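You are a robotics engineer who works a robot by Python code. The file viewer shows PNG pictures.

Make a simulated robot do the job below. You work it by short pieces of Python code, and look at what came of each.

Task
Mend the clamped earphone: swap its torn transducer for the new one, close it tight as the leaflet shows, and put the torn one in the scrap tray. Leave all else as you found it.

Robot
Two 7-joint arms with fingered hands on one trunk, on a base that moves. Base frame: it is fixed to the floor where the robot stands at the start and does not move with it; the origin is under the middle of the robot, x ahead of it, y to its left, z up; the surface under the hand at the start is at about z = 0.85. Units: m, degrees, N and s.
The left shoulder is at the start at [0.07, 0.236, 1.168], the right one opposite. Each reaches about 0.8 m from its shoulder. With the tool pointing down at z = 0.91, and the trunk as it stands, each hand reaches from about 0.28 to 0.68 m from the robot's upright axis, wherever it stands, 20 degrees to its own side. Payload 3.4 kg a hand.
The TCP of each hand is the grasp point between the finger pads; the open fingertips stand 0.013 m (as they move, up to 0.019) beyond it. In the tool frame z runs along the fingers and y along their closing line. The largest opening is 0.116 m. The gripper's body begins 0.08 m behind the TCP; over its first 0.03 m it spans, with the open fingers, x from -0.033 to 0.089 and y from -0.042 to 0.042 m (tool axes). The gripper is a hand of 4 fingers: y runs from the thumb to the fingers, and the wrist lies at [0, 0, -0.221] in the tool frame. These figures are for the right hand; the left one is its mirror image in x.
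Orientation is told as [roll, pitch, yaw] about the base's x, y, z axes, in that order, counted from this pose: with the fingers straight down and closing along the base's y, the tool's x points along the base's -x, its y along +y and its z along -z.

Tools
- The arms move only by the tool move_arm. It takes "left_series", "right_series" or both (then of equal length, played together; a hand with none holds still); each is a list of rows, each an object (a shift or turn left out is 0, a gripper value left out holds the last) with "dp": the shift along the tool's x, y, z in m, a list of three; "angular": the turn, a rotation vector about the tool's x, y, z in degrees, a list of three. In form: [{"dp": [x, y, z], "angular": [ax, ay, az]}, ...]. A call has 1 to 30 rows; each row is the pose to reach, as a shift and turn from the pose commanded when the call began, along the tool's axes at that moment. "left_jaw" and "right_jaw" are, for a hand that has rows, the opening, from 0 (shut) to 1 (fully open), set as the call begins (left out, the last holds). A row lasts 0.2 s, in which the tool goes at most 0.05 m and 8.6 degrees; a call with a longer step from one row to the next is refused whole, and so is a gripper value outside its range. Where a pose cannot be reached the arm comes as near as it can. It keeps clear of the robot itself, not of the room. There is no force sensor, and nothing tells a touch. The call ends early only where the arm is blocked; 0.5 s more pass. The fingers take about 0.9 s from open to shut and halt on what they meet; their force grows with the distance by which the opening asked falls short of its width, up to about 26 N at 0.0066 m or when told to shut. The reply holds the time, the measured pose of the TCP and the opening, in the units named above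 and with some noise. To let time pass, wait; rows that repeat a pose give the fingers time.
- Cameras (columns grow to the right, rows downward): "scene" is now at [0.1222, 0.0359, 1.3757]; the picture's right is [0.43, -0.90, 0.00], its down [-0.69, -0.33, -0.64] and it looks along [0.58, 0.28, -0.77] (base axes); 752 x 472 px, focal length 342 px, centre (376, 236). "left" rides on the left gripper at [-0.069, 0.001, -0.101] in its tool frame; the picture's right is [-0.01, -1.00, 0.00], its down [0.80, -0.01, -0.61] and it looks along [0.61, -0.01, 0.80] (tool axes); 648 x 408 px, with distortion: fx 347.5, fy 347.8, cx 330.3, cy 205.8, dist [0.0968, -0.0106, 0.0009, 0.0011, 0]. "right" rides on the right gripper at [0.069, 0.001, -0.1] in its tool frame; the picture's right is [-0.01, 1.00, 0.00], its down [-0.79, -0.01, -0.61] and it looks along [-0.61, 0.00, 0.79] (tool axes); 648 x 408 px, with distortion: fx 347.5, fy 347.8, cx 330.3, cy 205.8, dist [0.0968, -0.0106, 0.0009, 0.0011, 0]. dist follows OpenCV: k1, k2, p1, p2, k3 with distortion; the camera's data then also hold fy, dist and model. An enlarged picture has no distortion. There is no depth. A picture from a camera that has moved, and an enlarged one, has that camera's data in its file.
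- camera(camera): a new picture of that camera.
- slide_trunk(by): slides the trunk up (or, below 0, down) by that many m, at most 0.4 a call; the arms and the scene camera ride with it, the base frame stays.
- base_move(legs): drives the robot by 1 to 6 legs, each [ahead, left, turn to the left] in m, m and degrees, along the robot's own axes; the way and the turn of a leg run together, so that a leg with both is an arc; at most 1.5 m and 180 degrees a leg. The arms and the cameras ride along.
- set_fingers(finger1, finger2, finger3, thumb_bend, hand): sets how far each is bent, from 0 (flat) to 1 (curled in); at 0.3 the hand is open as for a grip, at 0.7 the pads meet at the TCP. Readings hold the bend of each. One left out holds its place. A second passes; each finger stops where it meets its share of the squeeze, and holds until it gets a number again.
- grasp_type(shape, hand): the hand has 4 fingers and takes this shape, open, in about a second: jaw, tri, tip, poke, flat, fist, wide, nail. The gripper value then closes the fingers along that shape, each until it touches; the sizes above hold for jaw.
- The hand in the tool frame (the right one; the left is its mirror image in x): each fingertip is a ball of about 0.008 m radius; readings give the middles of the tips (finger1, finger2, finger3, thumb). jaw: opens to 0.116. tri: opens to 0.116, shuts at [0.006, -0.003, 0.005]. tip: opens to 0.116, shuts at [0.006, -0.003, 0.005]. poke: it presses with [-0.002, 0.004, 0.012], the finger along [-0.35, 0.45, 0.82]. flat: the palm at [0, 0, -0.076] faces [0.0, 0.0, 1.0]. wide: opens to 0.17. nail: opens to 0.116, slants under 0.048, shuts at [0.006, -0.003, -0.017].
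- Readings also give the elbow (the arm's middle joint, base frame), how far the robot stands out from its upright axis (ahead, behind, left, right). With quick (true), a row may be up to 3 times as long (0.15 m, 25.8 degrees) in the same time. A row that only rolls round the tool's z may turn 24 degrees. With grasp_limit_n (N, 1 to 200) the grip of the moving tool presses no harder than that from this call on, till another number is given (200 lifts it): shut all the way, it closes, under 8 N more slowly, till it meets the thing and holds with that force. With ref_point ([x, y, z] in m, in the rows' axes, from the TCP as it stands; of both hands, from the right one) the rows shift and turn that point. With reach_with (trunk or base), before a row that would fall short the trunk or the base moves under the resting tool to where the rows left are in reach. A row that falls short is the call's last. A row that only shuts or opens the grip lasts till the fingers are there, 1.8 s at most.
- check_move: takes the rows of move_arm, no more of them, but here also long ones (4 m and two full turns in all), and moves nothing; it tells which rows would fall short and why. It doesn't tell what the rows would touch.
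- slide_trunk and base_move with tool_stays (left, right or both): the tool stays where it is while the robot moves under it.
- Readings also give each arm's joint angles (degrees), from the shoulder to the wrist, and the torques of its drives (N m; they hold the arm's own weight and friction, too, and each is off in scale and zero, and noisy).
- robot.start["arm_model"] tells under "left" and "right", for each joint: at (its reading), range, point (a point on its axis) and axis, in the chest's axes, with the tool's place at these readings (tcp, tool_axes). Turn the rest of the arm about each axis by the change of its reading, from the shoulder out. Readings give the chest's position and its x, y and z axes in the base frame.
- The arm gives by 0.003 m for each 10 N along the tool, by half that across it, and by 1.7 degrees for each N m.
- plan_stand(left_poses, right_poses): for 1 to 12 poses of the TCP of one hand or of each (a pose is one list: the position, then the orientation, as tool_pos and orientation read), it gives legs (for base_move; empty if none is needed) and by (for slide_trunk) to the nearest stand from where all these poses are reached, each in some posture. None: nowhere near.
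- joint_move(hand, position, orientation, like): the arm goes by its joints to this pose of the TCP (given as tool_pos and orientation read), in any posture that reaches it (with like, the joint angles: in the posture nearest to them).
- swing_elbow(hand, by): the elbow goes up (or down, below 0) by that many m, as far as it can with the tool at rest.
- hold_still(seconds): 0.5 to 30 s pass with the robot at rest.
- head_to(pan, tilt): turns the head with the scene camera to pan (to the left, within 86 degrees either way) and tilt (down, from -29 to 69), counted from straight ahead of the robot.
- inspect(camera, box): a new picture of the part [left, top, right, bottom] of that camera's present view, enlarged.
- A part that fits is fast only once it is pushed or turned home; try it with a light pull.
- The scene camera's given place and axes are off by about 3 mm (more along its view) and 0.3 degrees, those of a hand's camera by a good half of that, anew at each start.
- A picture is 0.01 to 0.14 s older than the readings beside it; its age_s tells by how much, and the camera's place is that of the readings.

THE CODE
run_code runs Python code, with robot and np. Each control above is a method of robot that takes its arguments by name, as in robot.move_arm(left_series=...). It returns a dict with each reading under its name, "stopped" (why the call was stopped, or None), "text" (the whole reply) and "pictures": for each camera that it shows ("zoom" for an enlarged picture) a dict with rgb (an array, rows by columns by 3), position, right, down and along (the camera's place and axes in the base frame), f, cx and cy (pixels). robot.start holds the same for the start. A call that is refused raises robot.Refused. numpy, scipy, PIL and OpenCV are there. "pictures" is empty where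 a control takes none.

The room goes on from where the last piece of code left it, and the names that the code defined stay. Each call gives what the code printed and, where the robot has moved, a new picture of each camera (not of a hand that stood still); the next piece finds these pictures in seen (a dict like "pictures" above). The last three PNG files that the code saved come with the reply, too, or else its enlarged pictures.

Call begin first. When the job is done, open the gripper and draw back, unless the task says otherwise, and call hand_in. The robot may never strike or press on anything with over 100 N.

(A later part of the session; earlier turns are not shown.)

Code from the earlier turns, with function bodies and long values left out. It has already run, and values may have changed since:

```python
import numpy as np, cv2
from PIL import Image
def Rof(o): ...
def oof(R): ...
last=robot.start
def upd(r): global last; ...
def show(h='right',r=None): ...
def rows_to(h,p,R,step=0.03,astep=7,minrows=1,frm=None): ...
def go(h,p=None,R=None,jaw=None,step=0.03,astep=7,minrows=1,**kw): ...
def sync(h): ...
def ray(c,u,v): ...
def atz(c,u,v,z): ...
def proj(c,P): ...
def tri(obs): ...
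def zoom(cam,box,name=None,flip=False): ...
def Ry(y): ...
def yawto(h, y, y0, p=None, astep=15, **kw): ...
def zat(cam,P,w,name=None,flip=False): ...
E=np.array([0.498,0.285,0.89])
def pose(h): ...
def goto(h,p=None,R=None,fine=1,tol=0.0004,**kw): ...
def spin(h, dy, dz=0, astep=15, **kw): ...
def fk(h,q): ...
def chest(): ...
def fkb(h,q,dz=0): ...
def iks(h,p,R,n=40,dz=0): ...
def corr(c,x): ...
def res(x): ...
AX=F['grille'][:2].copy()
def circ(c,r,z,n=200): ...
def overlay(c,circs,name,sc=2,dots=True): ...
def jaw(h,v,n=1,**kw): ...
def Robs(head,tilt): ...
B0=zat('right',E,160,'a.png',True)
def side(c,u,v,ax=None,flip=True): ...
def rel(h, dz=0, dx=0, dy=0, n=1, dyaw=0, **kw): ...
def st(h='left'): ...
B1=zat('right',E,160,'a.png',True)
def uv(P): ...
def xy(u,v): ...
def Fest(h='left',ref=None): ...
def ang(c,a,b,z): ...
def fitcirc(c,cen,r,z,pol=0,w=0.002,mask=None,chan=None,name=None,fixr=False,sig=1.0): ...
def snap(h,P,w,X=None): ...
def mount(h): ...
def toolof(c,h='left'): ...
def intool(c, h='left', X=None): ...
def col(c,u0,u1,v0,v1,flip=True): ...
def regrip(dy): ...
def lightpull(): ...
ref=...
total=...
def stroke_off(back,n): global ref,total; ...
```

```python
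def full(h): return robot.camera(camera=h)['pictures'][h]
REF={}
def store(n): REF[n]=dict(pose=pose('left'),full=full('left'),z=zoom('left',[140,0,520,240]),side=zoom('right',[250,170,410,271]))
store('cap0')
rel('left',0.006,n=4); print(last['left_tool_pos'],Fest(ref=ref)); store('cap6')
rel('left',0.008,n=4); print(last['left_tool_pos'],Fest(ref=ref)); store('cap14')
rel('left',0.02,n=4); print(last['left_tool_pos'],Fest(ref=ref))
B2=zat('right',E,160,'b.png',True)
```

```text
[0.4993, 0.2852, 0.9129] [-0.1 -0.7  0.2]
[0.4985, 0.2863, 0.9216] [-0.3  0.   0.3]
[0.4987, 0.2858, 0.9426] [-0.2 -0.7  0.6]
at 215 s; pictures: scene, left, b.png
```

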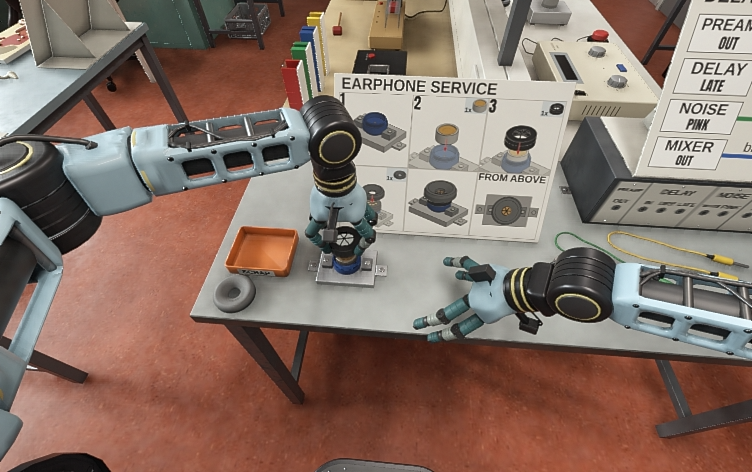

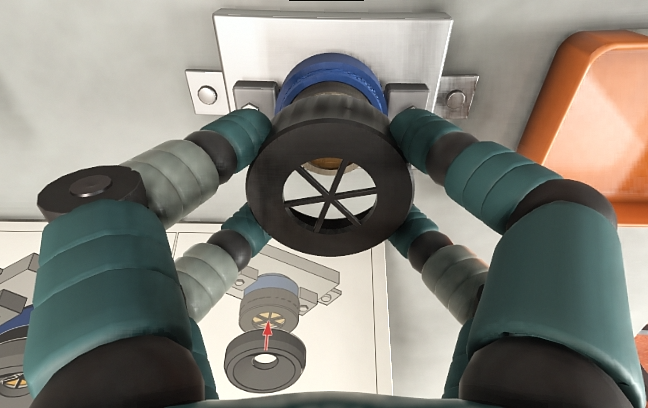

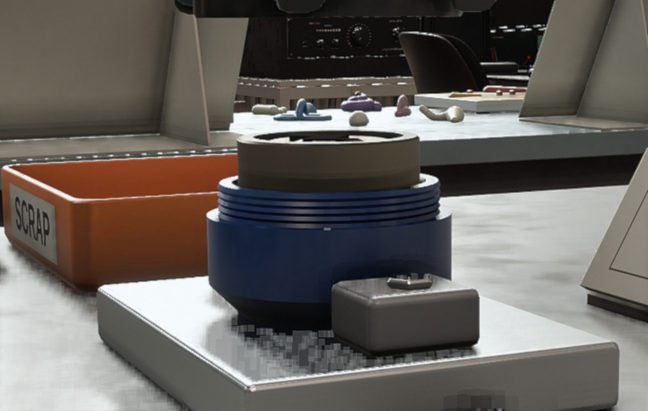

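```python
for n,a in dict(tL=(237,140),tR=(419,138),rimL=(218,183),rimR=(439,180),shL=(207,215),shR=(452,213),sbL=(210,280),sbR=(452,278)).items(): print(n,side(B2,*a))
Bref=B2
def touchdown(h,stepz=0.001,n=10,thr=2.0):
    rf=Fest(h)
    for i in range(n):
        rel(h,-stepz,n=1); f=Fest(h,ref=rf); print(last[h+'_tool_pos'],f)
        if f[2]<-thr: return True
    return False
PK=xy(0.474,0.258)
goto('left',[*PK,0.945],Ry(-167),fine=0,step=0.02)
goto('left',[*PK,0.89],Ry(-167),fine=0,step=0.015); st()
goto('left',[*PK,0.870],Ry(-167),fine=0,step=0.006); st()
print(touchdown('left',n=8))
```

```text
tL (-19.3, 903.7)
tR (20.3, 903.9)
rimL (-23.6, 894.4)
rimR (24.7, 894.7)
shL (-26.1, 887.4)
shR (27.6, 887.6)
sbL (-25.8, 873.0)
sbR (27.7, 873.1)
[0.4049, 0.3591, 0.8877] [-0.2, -0.2, -167.2] 0.0398 tq [8.63, 1.77, 6.55, 1.45, -0.08, 0.04, -0.02] t 218.4
[0.4048, 0.3565, 0.8712] [0.2, 0.2, -167.3] 0.0398 tq [8.6, 1.6, 6.75, 1.64, -0.06, 0.03, -0.03] t 219.7
[0.4052, 0.3563, 0.8709] [ 0.3 -0.4 -0.6]
[0.4056, 0.3561, 0.8692] [-0.2  0.1  0.3]
[0.4049, 0.3556, 0.866] [-0.2 -0.3  0. ]
[0.4054, 0.3564, 0.865] [ 0.  -0.4 -0.3]
[0.4046, 0.3572, 0.8647] [ 0.3 -0.4 -0.9]
[0.4046, 0.3575, 0.8643] [-0.  -0.3 -0.2]
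[0.4044, 0.3574, 0.8636] [ 1.  -0.2 -3. ]
True
at 226 s; pictures: scene, left
```

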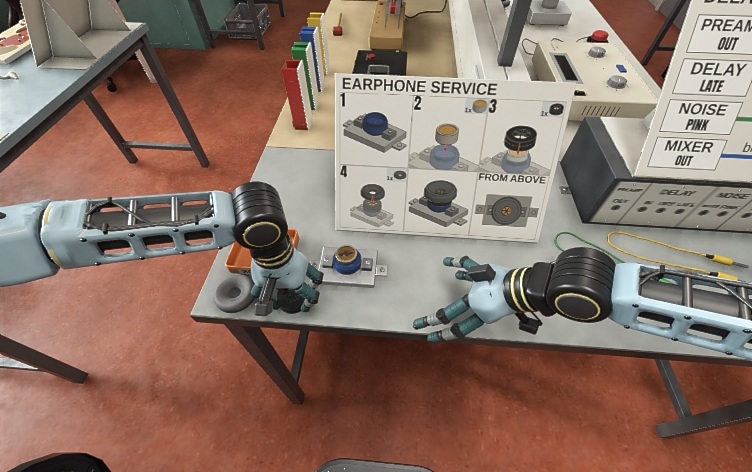

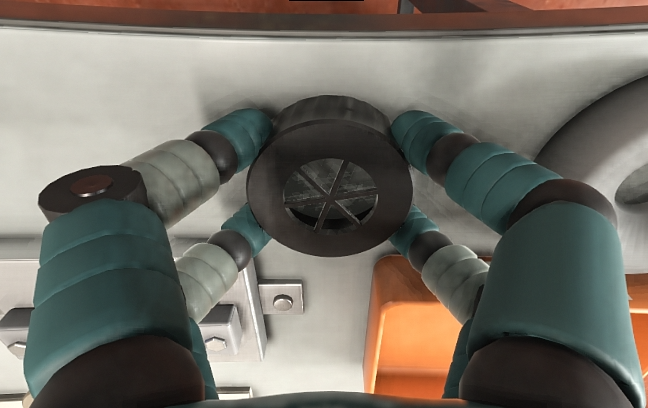

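```python
print(side(B1,409,291),side(B2,409,277),side(B0,409,291),B1['cy'],B2['cy'],B1['position'],B2['position'],B1['along'],B2['along'])
rel('left',0.0005)
jaw('left',0.43,n=2); jaw('left',0.52,n=1); st(); store('capTable')
rel('left',0.04,n=5); goto('left',[*PK,0.95],Ry(-167),fine=0)
goto('left',[*AX,0.95],Ry(-167),fine=0,step=0.025)
T0=zat('left',np.r_[AX,0.90],220,'a.png'); st()
Image.fromarray(REF['capTable']['full']['rgb']).save('b.png')
```

```text
(18.7, 870.2) (18.2, 873.2) (18.6, 870.3) 119.6 133.8 [ 0.4449 -0.0176  0.9271] [ 0.4443 -0.0184  0.9295] [ 0.1735  0.968  -0.1816] [ 0.1735  0.9684 -0.1792]
[0.4046, 0.3578, 0.8647] [0.2, 0.3, -167.3] 0.0587 tq [8.98, 1.3, 6.49, 1.55, -0.03, -0.01, -0.06] t 228.8
[0.5018, 0.2848, 0.9521] [0.3, -0.1, -167.0] 0.0587 tq [11.09, 0.57, 7.62, 0.96, -0.09, 0.04, -0.07] t 233.1
at 233 s; pictures: scene, left, a.png, b.png
```

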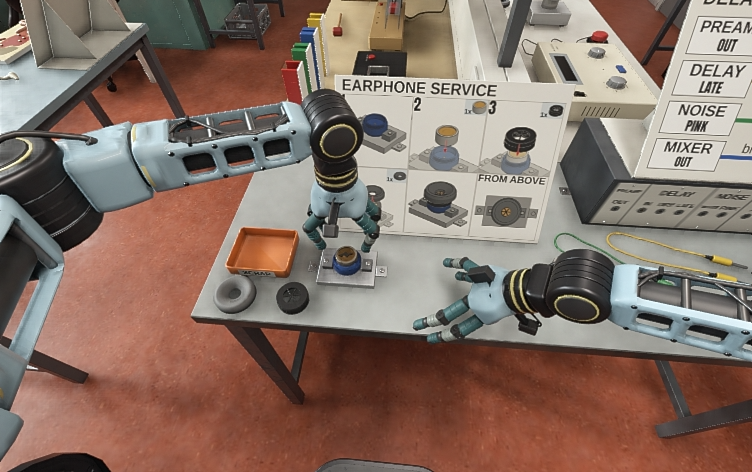

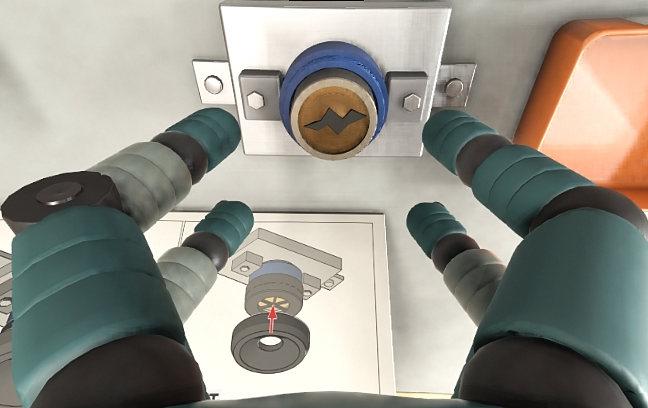

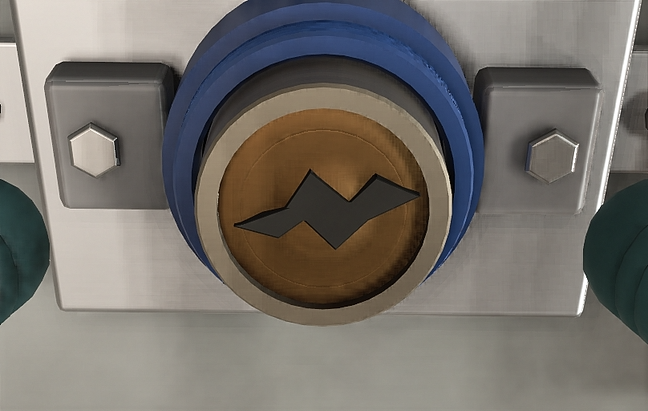

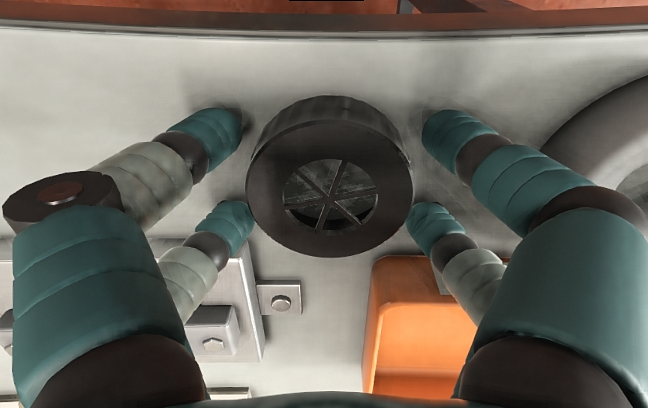

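```python
def rect(c,z,cen=(0,0),half=0.035,ppm=12,name=None,rings=()):
    # top-down view of plane z: picture up = +x, left = +y
    n=int(2*half*1000*ppm);g=(np.arange(n)-n/2)/ppm/1000
    X,Y=np.meshgrid(cen[0]-g,cen[1]-g,indexing='ij')
    q=proj(c,np.stack([X.ravel(),Y.ravel(),np.full(n*n,z)],1)).reshape(n,n,2).astype(np.float32)
    im=cv2.remap(np.ascontiguousarray(c['rgb']),q[...,0],q[...,1],cv2.INTER_CUBIC)
    for r in rings:
        for a in np.linspace(0,2*np.pi,72,endpoint=False): cv2.circle(im,(int(round(n/2+r*1000*ppm*np.cos(a))),int(round(n/2+r*1000*ppm*np.sin(a)))),1,(0,255,0),-1)
    if name: Image.fromarray(im).save(name)
    return im
goto('left',[*AX,0.915],Ry(-167),fine=0,step=0.01,jaw=0.40); st()
T1=zoom('left',[210,80,450,232])
c=intool(T1)
gold=lambda im:(im[...,0]-im[...,2])/(im.sum(2)+30)*255
blue=lambda im:(im[...,2]-im[...,0])/(im.sum(2)+30)*255
print(fitcirc(c,[0,0],0.0168,0.9008-0.915,pol=-1,w=0.003,chan=gold))
rect(c,0.9008-0.915,name='a.png',rings=(0.0198,0.0168))
B=zoom('right',[250,170,410,271],'b.png',True)
```

```text
[0.498, 0.2858, 0.9143] [-0.1, -0.2, -167.1] 0.0453 tq [10.97, 0.76, 7.0, 1.23, -0.1, 0.06, -0.04] t 234.5
(array([-0.00223452,  0.00158561]), np.float64(0.01632569345492362), np.float64(0.6518987341772152))
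at 234 s; pictures: scene, left, a.png, b.png
```

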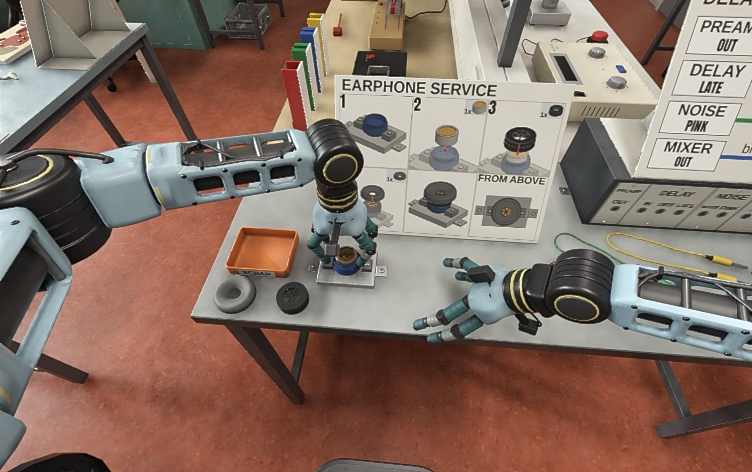

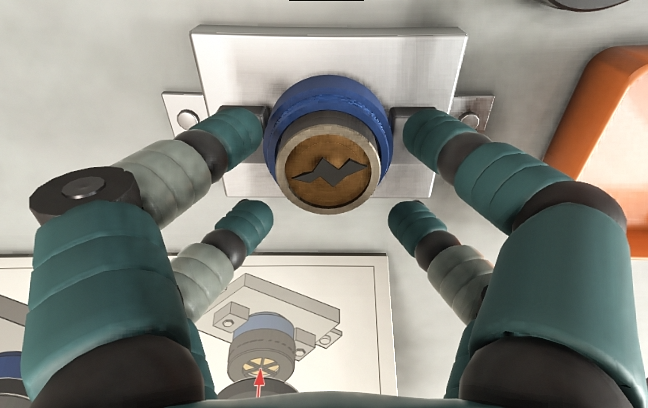

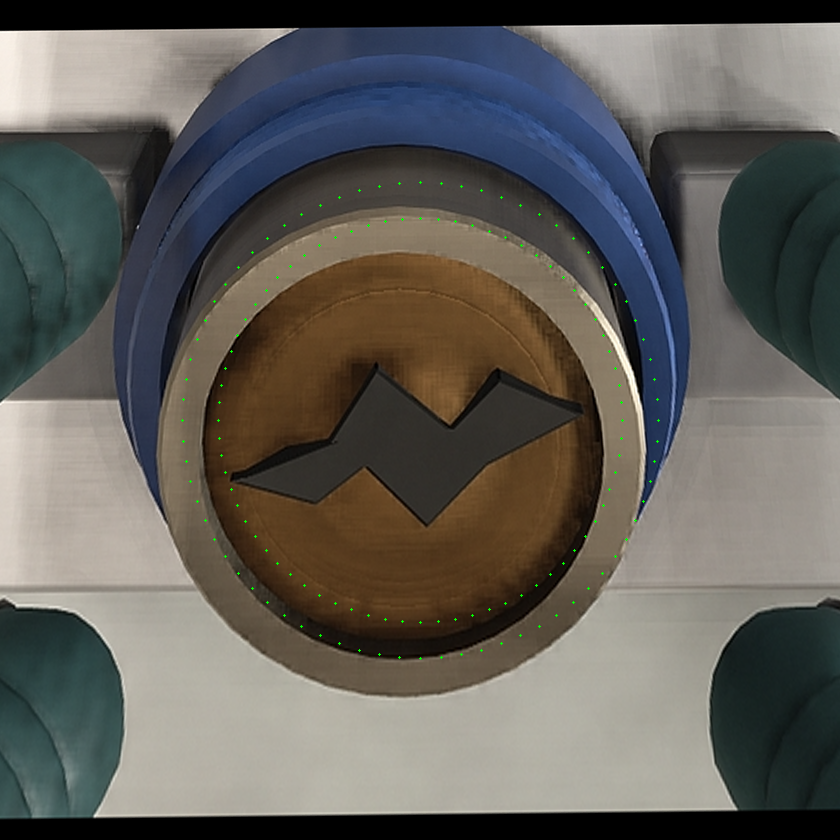

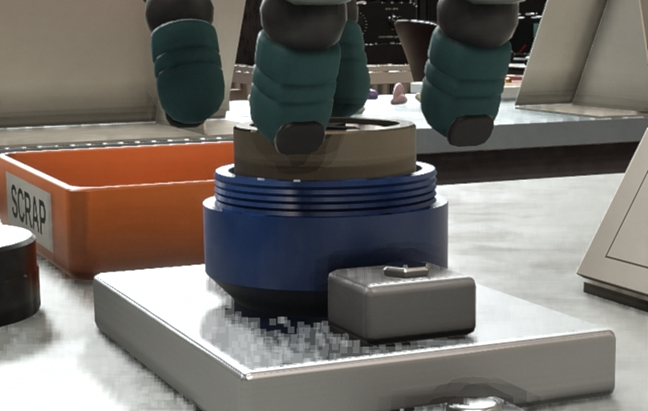

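```python
def reltool(h,x,y,dz=0,n=1,**kw):
    # shift given in the tool-fixed upright frame (yaw-0 axes)
    return upd(robot.move_arm(**{h+'_series':[{'dp':[-x*i/n,y*i/n,-dz*i/n]} for i in range(1,n+1)]},**kw))
reltool('left',-0.0016,0.0013,-0.0075,n=3); st()
jaw('left',0.32); st()
T1=zoom('left',[210,100,450,252]); c=intool(T1)
rect(c,0.9008-0.9057,name='a.png',rings=(0.020,0.0166))
B=zoom('right',[270,180,390,256],'b.png',True)
```

```text
[0.4998, 0.2836, 0.9063] [-0.1, -0.2, -167.1] 0.0456 tq [11.05, 0.7, 7.04, 0.96, -0.09, 0.05, -0.07] t 235.4
[0.4998, 0.2838, 0.9062] [-0.1, -0.2, -167.1] 0.0384 tq [11.33, -0.18, 7.17, 1.08, -0.02, -0.03, -0.04] t 236.5
at 237 s; pictures: scene, left, a.png, b.png
```

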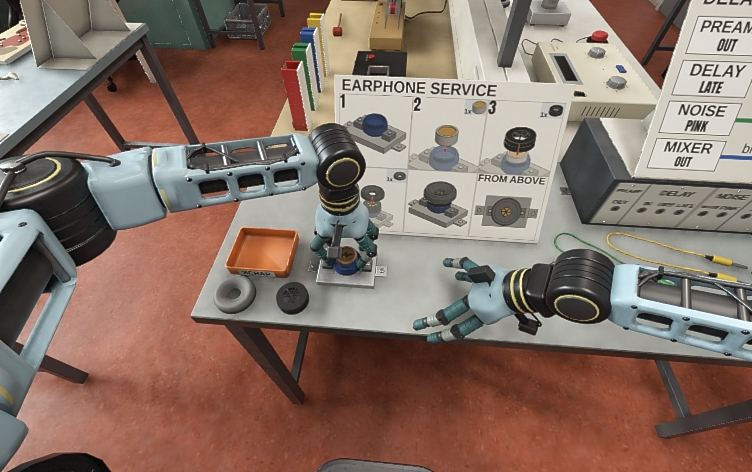

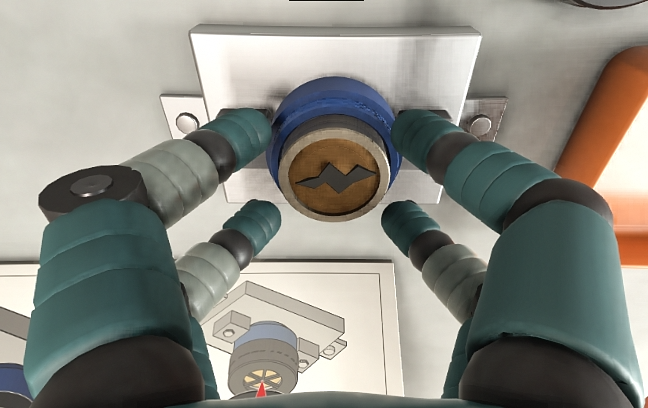

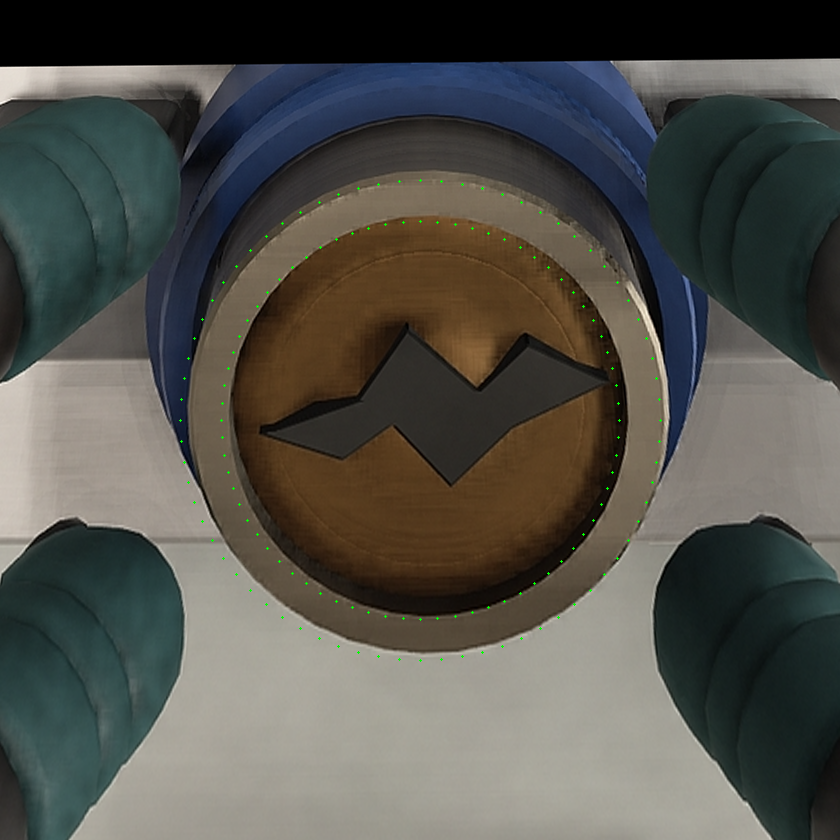

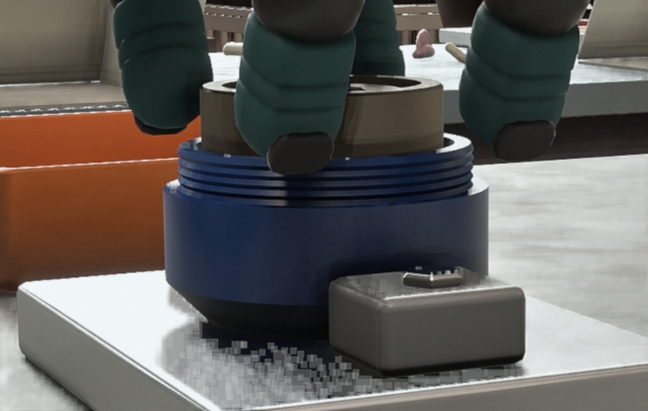

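```python
reltool('left',0.0005,-0.0005,-0.0005); st(); ref=Fest()
r=jaw('left',0.0,grasp_limit_n=8); st(); print(r['left_fingertips'],Fest(ref=ref))
store('old0')
Ba=zoom('right',[270,180,390,256],None)
rel('left',0.003,n=3); st(); print(last['left_fingertips'],Fest(ref=ref))
Bb=zoom('right',[270,180,390,256],None)
Image.fromarray(np.hstack([Ba['rgb'][::-1,::-1],Bb['rgb'][::-1,::-1]])).save('b.png')
T1=zoom('left',[210,100,450,252]); c=intool(T1)
rect(c,-0.0045,name='a.png',rings=(0.020,0.0166))
```

```text
[0.499, 0.2832, 0.905] [-0.1, -0.2, -167.1] 0.0374 tq [11.05, 0.69, 7.09, 1.26, -0.08, -0.01, -0.02] t 237.2
[0.4976, 0.2848, 0.9064] [-0.1, -0.2, -167.1] 0.021 tq [11.49, -1.36, 7.52, 1.24, 0.15, 0.17, -0.06] t 238.5
[[-0.0186, 0.0169, 0.004], [0.019, 0.0186, 0.0037], [0.019, -0.0189, 0.0036], [-0.0185, -0.0169, 0.004]] [-0.1 -2.   1.1]
[0.4975, 0.2848, 0.9075] [-0.1, -0.2, -167.1] 0.0197 tq [11.79, -0.07, 7.71, 1.2, 0.05, 0.17, -0.06] t 239.8
[[-0.0186, 0.0169, 0.004], [0.0189, 0.0179, 0.0032], [0.0188, -0.0184, 0.0038], [-0.0185, -0.0169, 0.004]] [ 0.2 -1.   1.6]
at 240 s; pictures: scene, left, b.png, a.png
```

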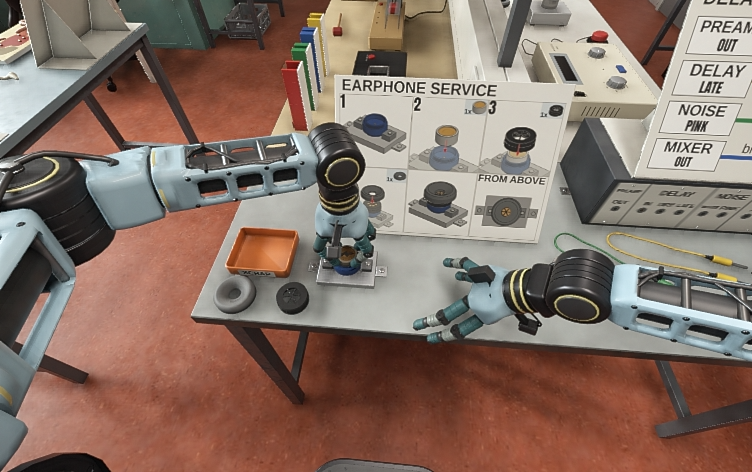

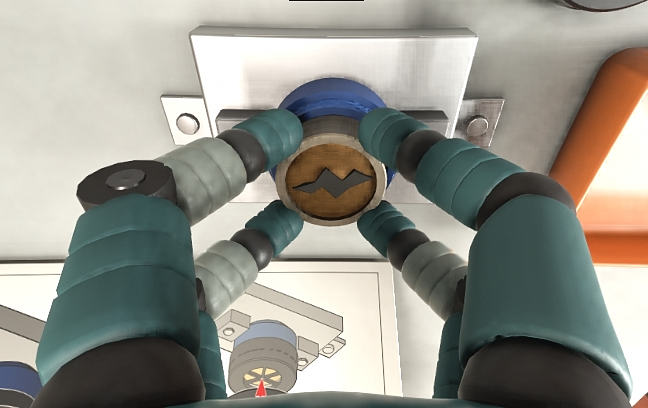

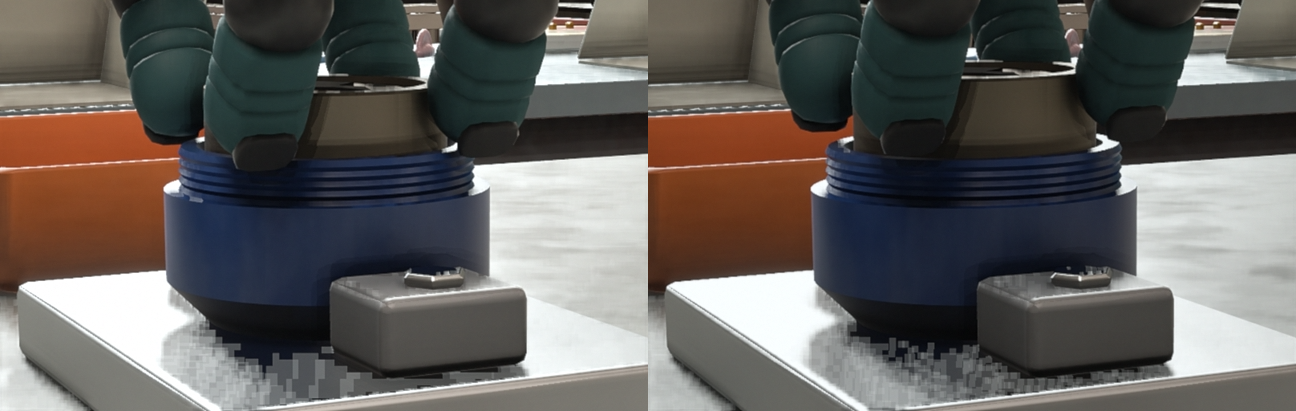

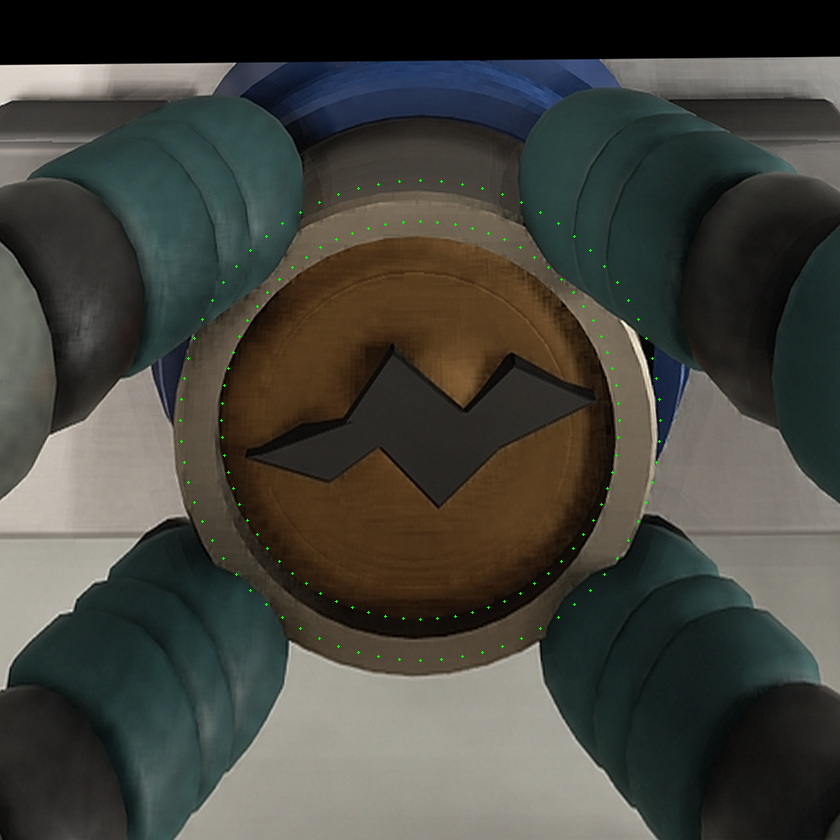

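```python
ims=[]
for i in range(4):
    rel('left',0.004,n=4); st(); print(Fest(ref=ref)); store('old%d'%(i+1))
    ims.append(zoom('right',[260,180,400,268])['rgb'][::-1,::-1])
Image.fromarray(np.vstack([np.hstack(ims[:2]),np.hstack(ims[2:])])).save('b.png')
```

```text
[0.4985, 0.2861, 0.9124] [0.0, -0.2, -167.1] 0.0201 tq [12.28, 0.41, 7.82, 0.73, -0.06, -0.03, -0.08] t 240.9
[0.2 0.1 2.6]
[0.4968, 0.2861, 0.9174] [0.0, -0.2, -167.1] 0.0201 tq [12.09, 0.7, 7.73, 1.06, 0.03, -0.08, -0.07] t 242.0
[-0.4  0.2  2.6]
[0.4971, 0.2838, 0.9218] [-0.1, -0.2, -167.1] 0.0203 tq [12.02, 0.56, 7.71, 1.18, 0.03, -0.08, -0.06] t 243.1
[-0.5  0.   2.5]
[0.4978, 0.2843, 0.9255] [-0.1, -0.2, -167.1] 0.0203 tq [12.2, 0.58, 7.68, 1.06, 0.03, -0.08, -0.05] t 244.3
[-0.4  0.1  2.7]
at 244 s; pictures: scene, left, b.png
```

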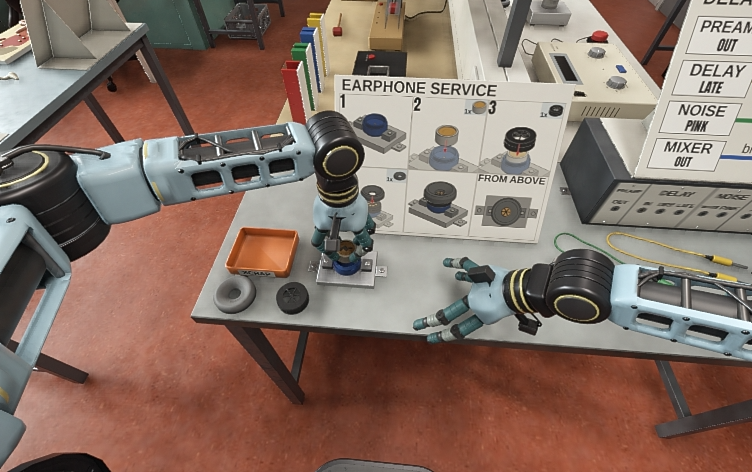

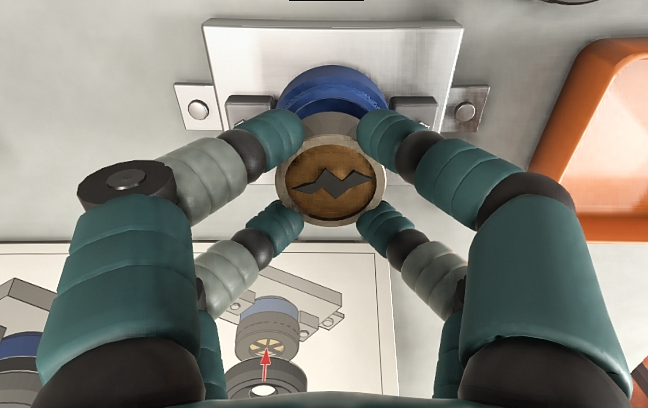

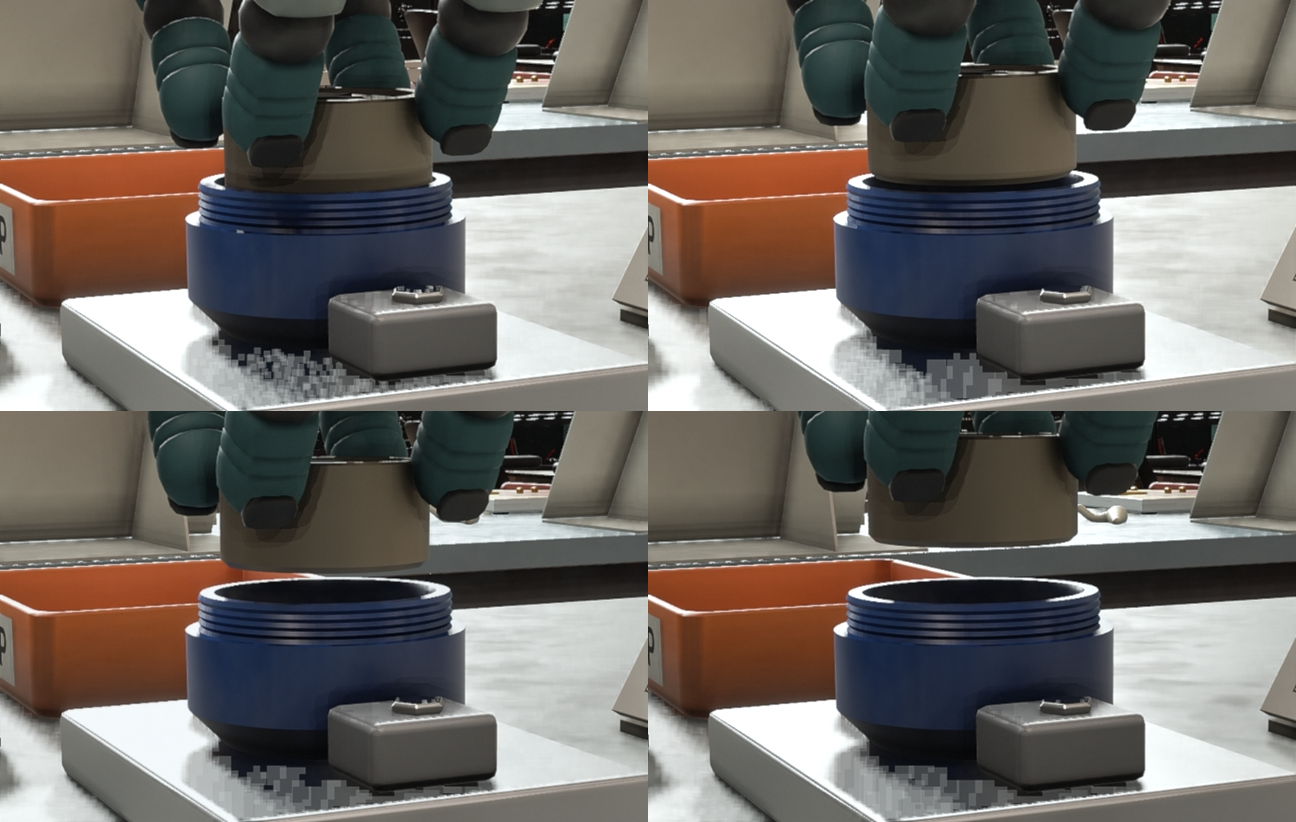

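```python
PT=xy(0.570,0.339)
rel('left',0.025,n=4)
goto('left',[*PT,0.95],Ry(-167),fine=0,step=0.015)
goto('left',[*PT,0.90],Ry(-167),fine=0,step=0.012); st()
Image.fromarray(full('left')['rgb']).save('a.png')
goto('left',[*PT,0.883],Ry(-167),fine=0,step=0.006); st()
print(touchdown('left',n=10,thr=1.5))
```

```text
[0.4781, 0.4595, 0.9007] [-0.1, 0.2, -167.0] 0.0203 tq [10.29, 1.4, 7.35, 1.0, -0.07, 0.05, -0.02] t 250.2
[0.4809, 0.4574, 0.8839] [0.0, 0.0, -167.0] 0.0203 tq [10.42, 0.9, 7.23, 0.67, -0.06, 0.0, -0.02] t 251.2
[0.481, 0.4574, 0.8837] [ 0.2 -0.  -0.5]
[0.4811, 0.4572, 0.8818] [ 0.3 -0.1 -0.3]
[0.4797, 0.4579, 0.8802] [-0.3  0.4  0.4]
[0.4795, 0.458, 0.88] [ 0.2 -0.1 -0.3]
[0.4807, 0.4582, 0.8778] [ 0.1  0.  -0.4]
[0.4809, 0.4567, 0.8763] [ 0.  -0.2 -0.6]
[0.4809, 0.4566, 0.8761] [ 0.1 -0.  -1.6]
True
at 254 s; pictures: scene, left, a.png
```

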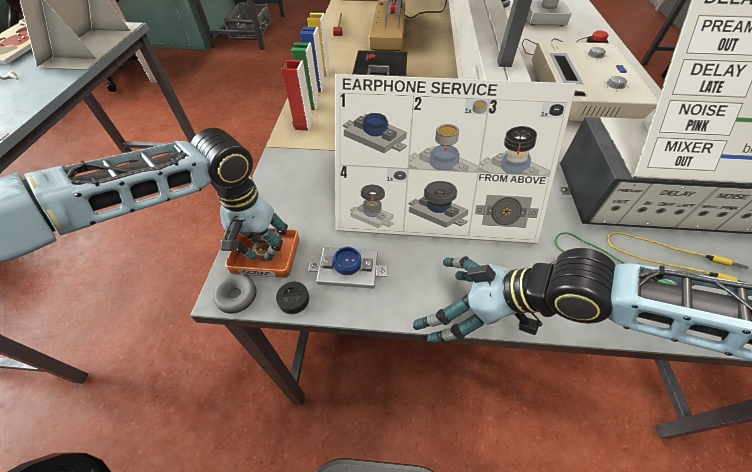

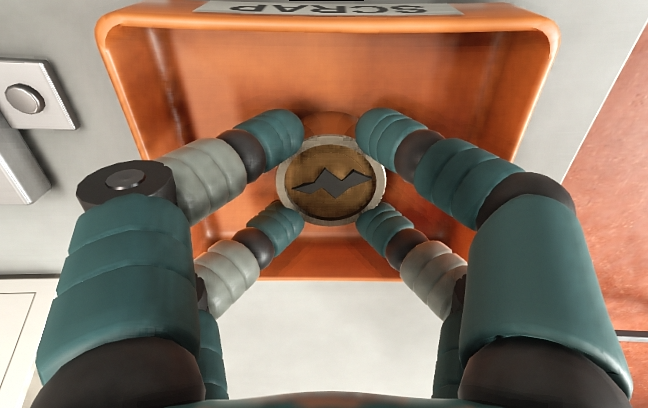

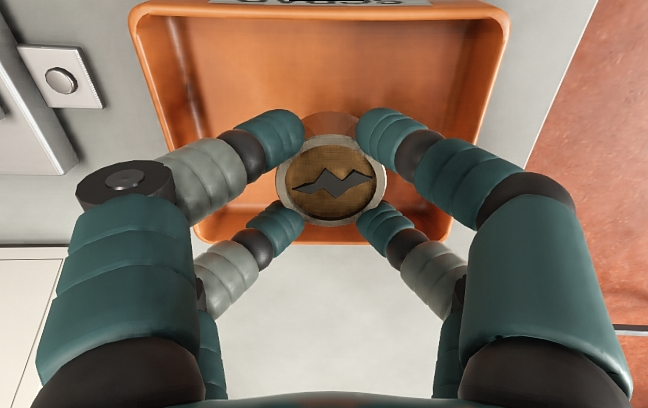

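```python
jaw('left',0.36,n=2); rel('left',0.04,n=5); goto('left',[*PT,0.96],Ry(-167),fine=0)
goto('left',[*AX,0.96],Ry(-167),fine=0,step=0.025,jaw=0.6)
T2=zat('left',np.r_[AX,0.89],200,'a.png')
OBS=pose('right'); qOBS=last['right_joint angles']
goto('right',[0.48,0.03,0.99],Robs(80,42),fine=0)
N=np.array([0.6242,-0.1108,0.87])
goto('right',[0.55,-0.09,1.0],Ry(13),fine=0); show('right')
goto('right',[0.605,-0.115,0.96],Ry(13),fine=0,jaw=0.6); show('right')
N0=zat('right',N,200,'b.png')
```

```text
right [0.5518, -0.0922, 0.9995] [-0.1, 0.0, 13.0] open 0.116 q [91.3, 66.1, -91.1, 109.8, 90.4, -90.0, -46.4] t 264.7
right [0.6048, -0.1141, 0.9608] [-0.2, 0.0, 13.1] open 0.0457 q [86.8, 61.4, -92.3, 94.9, 87.9, -85.2, -56.6] t 265.9
at 266 s; pictures: scene, right, left, a.png, b.png
```

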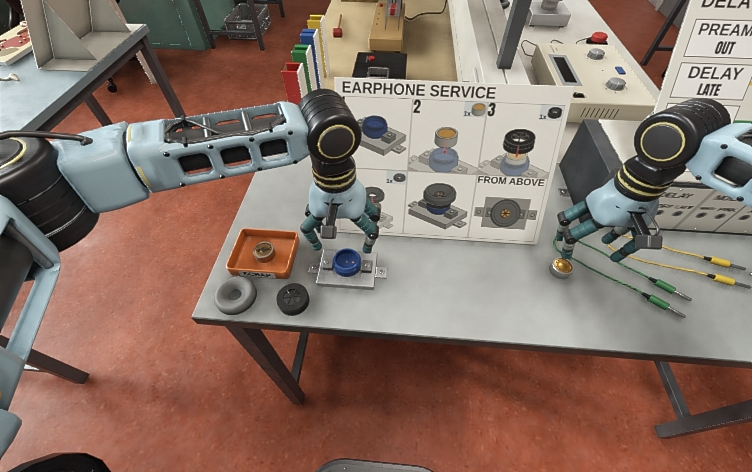

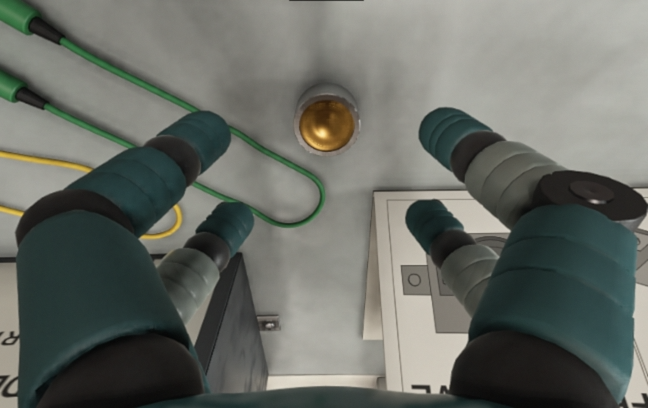

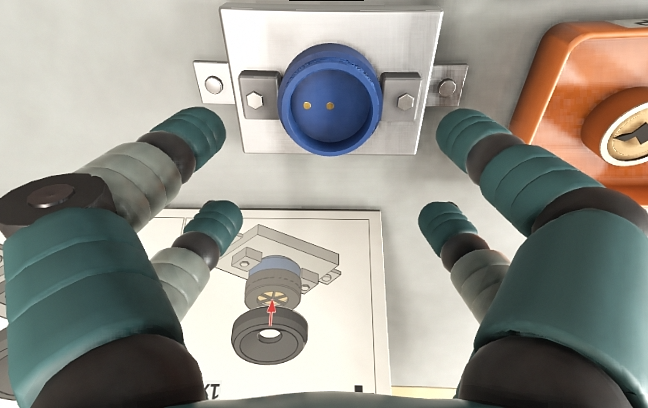

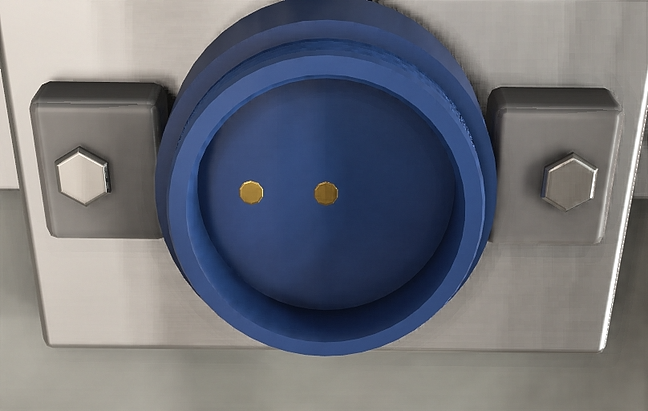

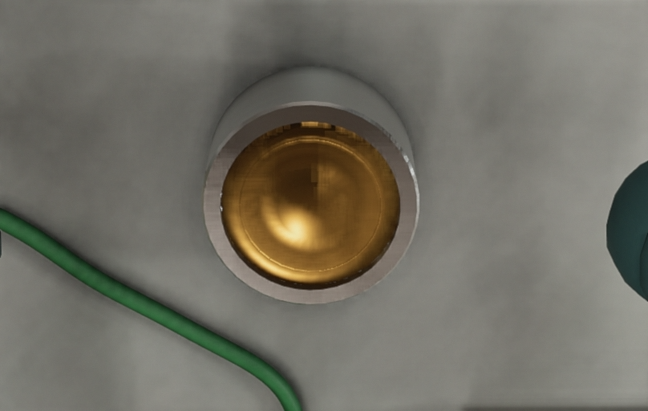

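```python
a=atz(N0,203,205,0.870);b=atz(N0,420,203,0.870);c_=atz(N0,312,101,0.870);d_=atz(N0,312,304,0.870)
print(a,b,c_,d_,np.linalg.norm(a-b),np.linalg.norm(c_-d_)); N=(c_+d_)/2; print(N,(a+b)/2)
goto('right',[N[0],N[1],0.91],Ry(13),fine=0,jaw=0.42,step=0.015)
goto('right',[N[0],N[1],0.887],Ry(13),fine=0,step=0.008); st('right')
T=zoom('right',[210,80,450,232]); c=intool(T,'right')
rect(c,0.870-0.887,name='a.png',rings=(0.020,0.0166))
```

```text
[ 0.6292323  -0.13270878  0.87      ] [ 0.62036774 -0.09452789  0.87      ] [ 0.60639988 -0.11745112  0.87      ] [ 0.64481232 -0.1092172   0.87      ] 0.03919643456081165 0.03928502133800244
[ 0.6256061  -0.11333416  0.87      ] [ 0.62480002 -0.11361833  0.87      ]
[0.6253, -0.1173, 0.8871] [-0.2, 0.1, 13.0] 0.0486 tq [10.71, 0.77, 6.3, 0.06, 0.08, 0.09, 0.0] t 268.9
at 269 s; pictures: scene, right, a.png
```

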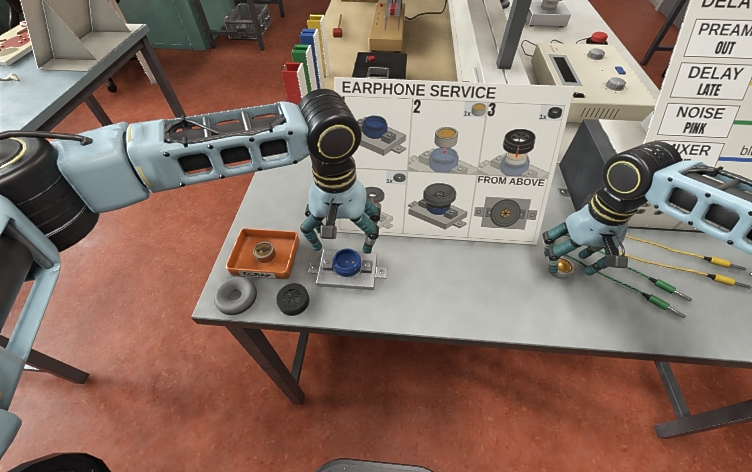

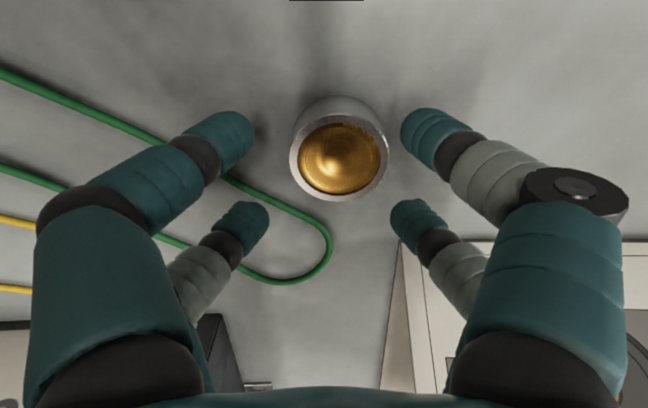

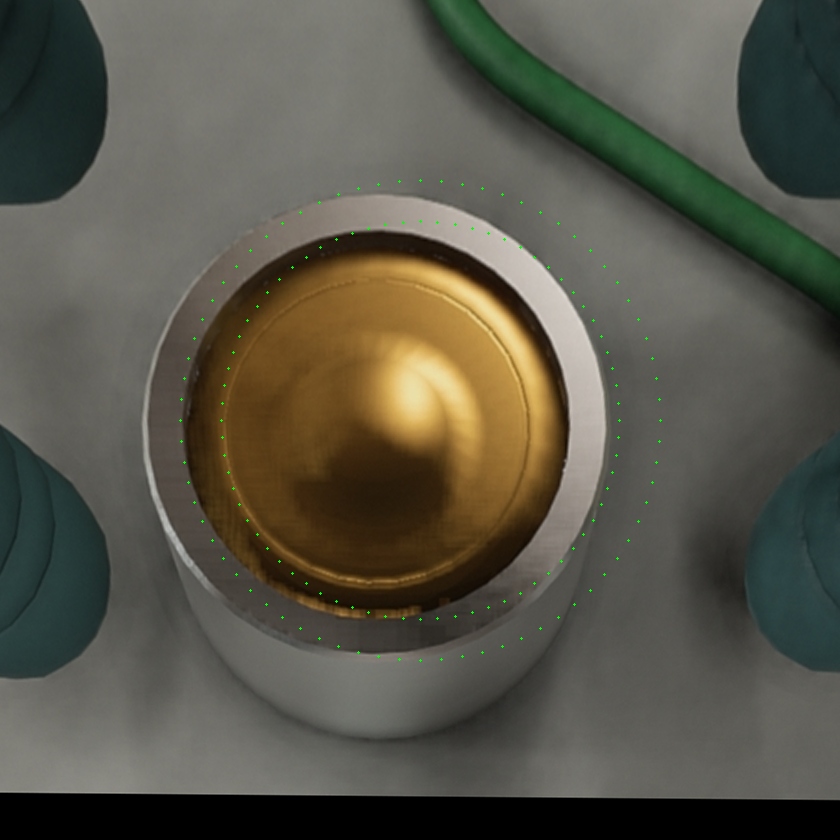

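```python
reltool('right',0.0018,0.004,-0.004,n=2); reltool('right',0,0,-0.011,n=3); st('right')
T=zoom('right',[210,100,450,252]); c=intool(T,'right')
rect(c,-0.005,name='a.png',rings=(0.020,0.0166))
z=zat('scene',N,70,'b.png')
```

```text
[0.6252, -0.1107, 0.8726] [-0.2, 0.1, 13.0] 0.0486 tq [10.84, 0.67, 6.3, -0.04, 0.08, 0.1, -0.05] t 270.8
at 271 s; pictures: scene, right, a.png, b.png
```

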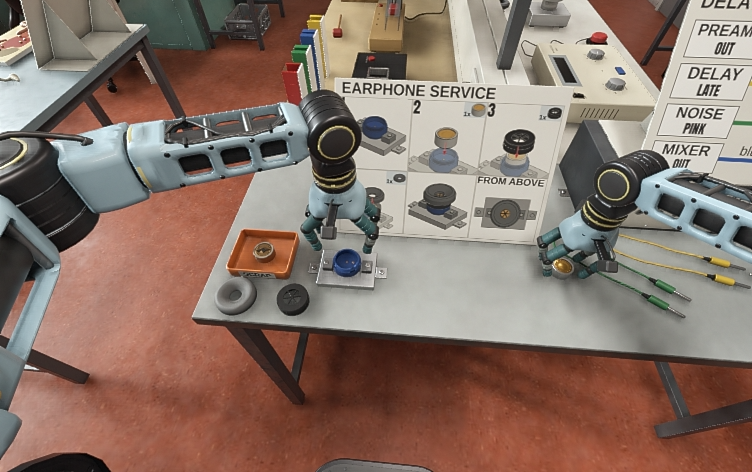

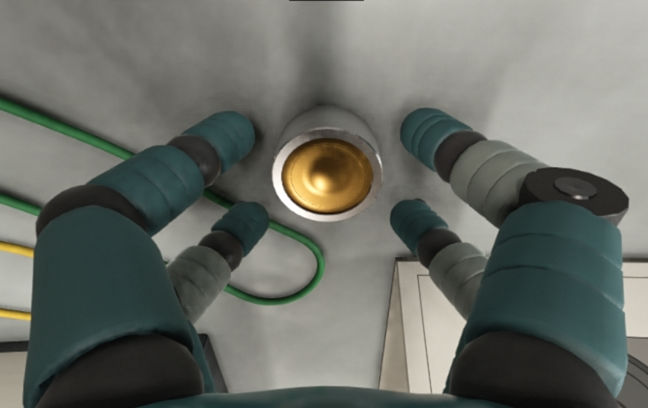

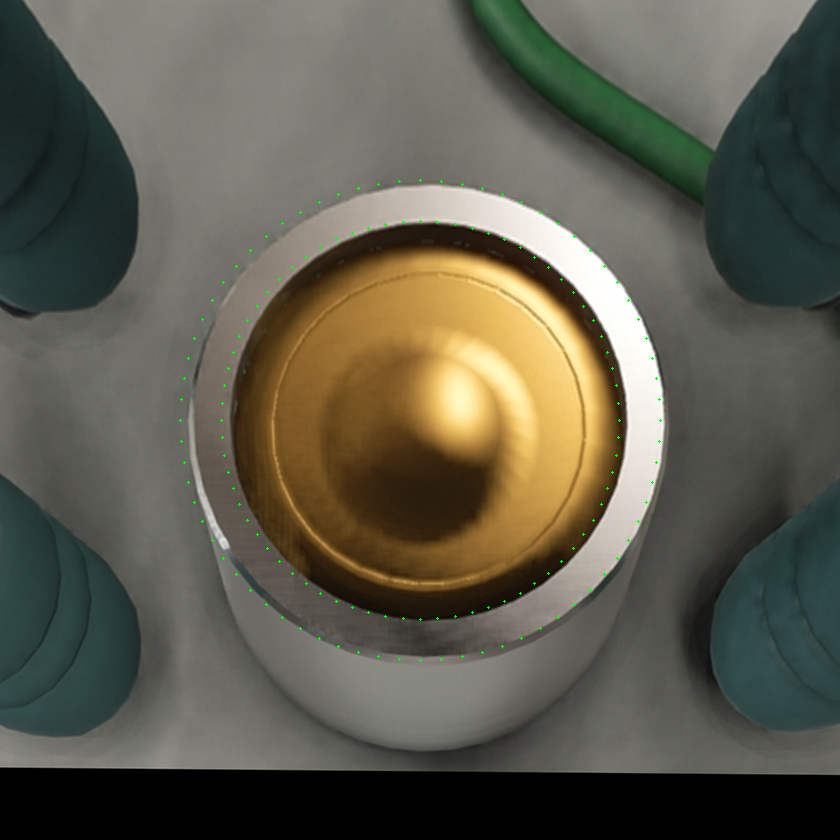

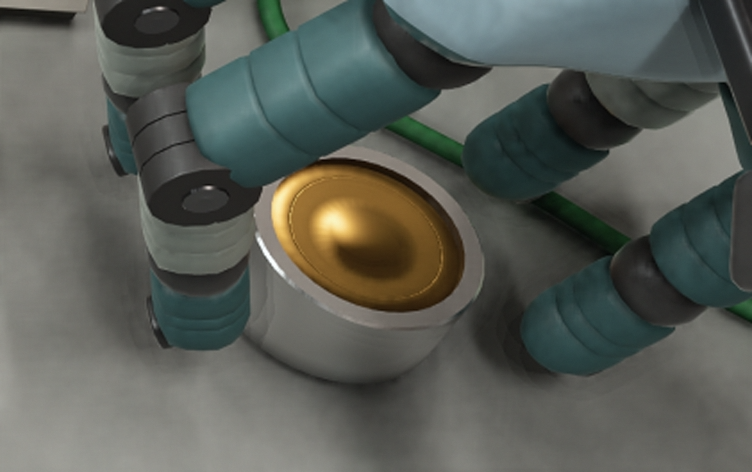

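```python
rf=Fest('right'); reltool('right',0,-0.0003,-0.003,n=2); print(Fest('right',rf))
r=jaw('right',0.0,grasp_limit_n=8); st('right'); print(r['right_fingertips'],Fest('right',rf))
G_new=pose('right')
rel('right',0.008,n=4); rel('right',0.03,n=4); st('right'); print(Fest('right',rf))
z=zat('scene',N+[0,0,0.03],80,'b.png')
```

```text
[-0.2 -0.2  0.1]
[0.6248, -0.1115, 0.8697] [-0.2, 0.1, 13.0] 0.0223 tq [11.35, 1.41, 6.49, 0.24, 0.11, 0.06, -0.03] t 273.3
[[0.0196, 0.0184, 0.0038], [-0.0194, 0.0163, 0.0038], [-0.0182, -0.0174, 0.0048], [0.0188, -0.0183, 0.0041]] [-0.4 -0.4  1.4]
[0.6261, -0.1101, 0.9066] [-0.2, 0.0, 13.0] 0.0229 tq [11.85, 0.39, 7.01, -0.02, 0.15, -0.06, -0.07] t 276.1
[-0.7 -0.   2.7]
at 276 s; pictures: scene, right, b.png
```

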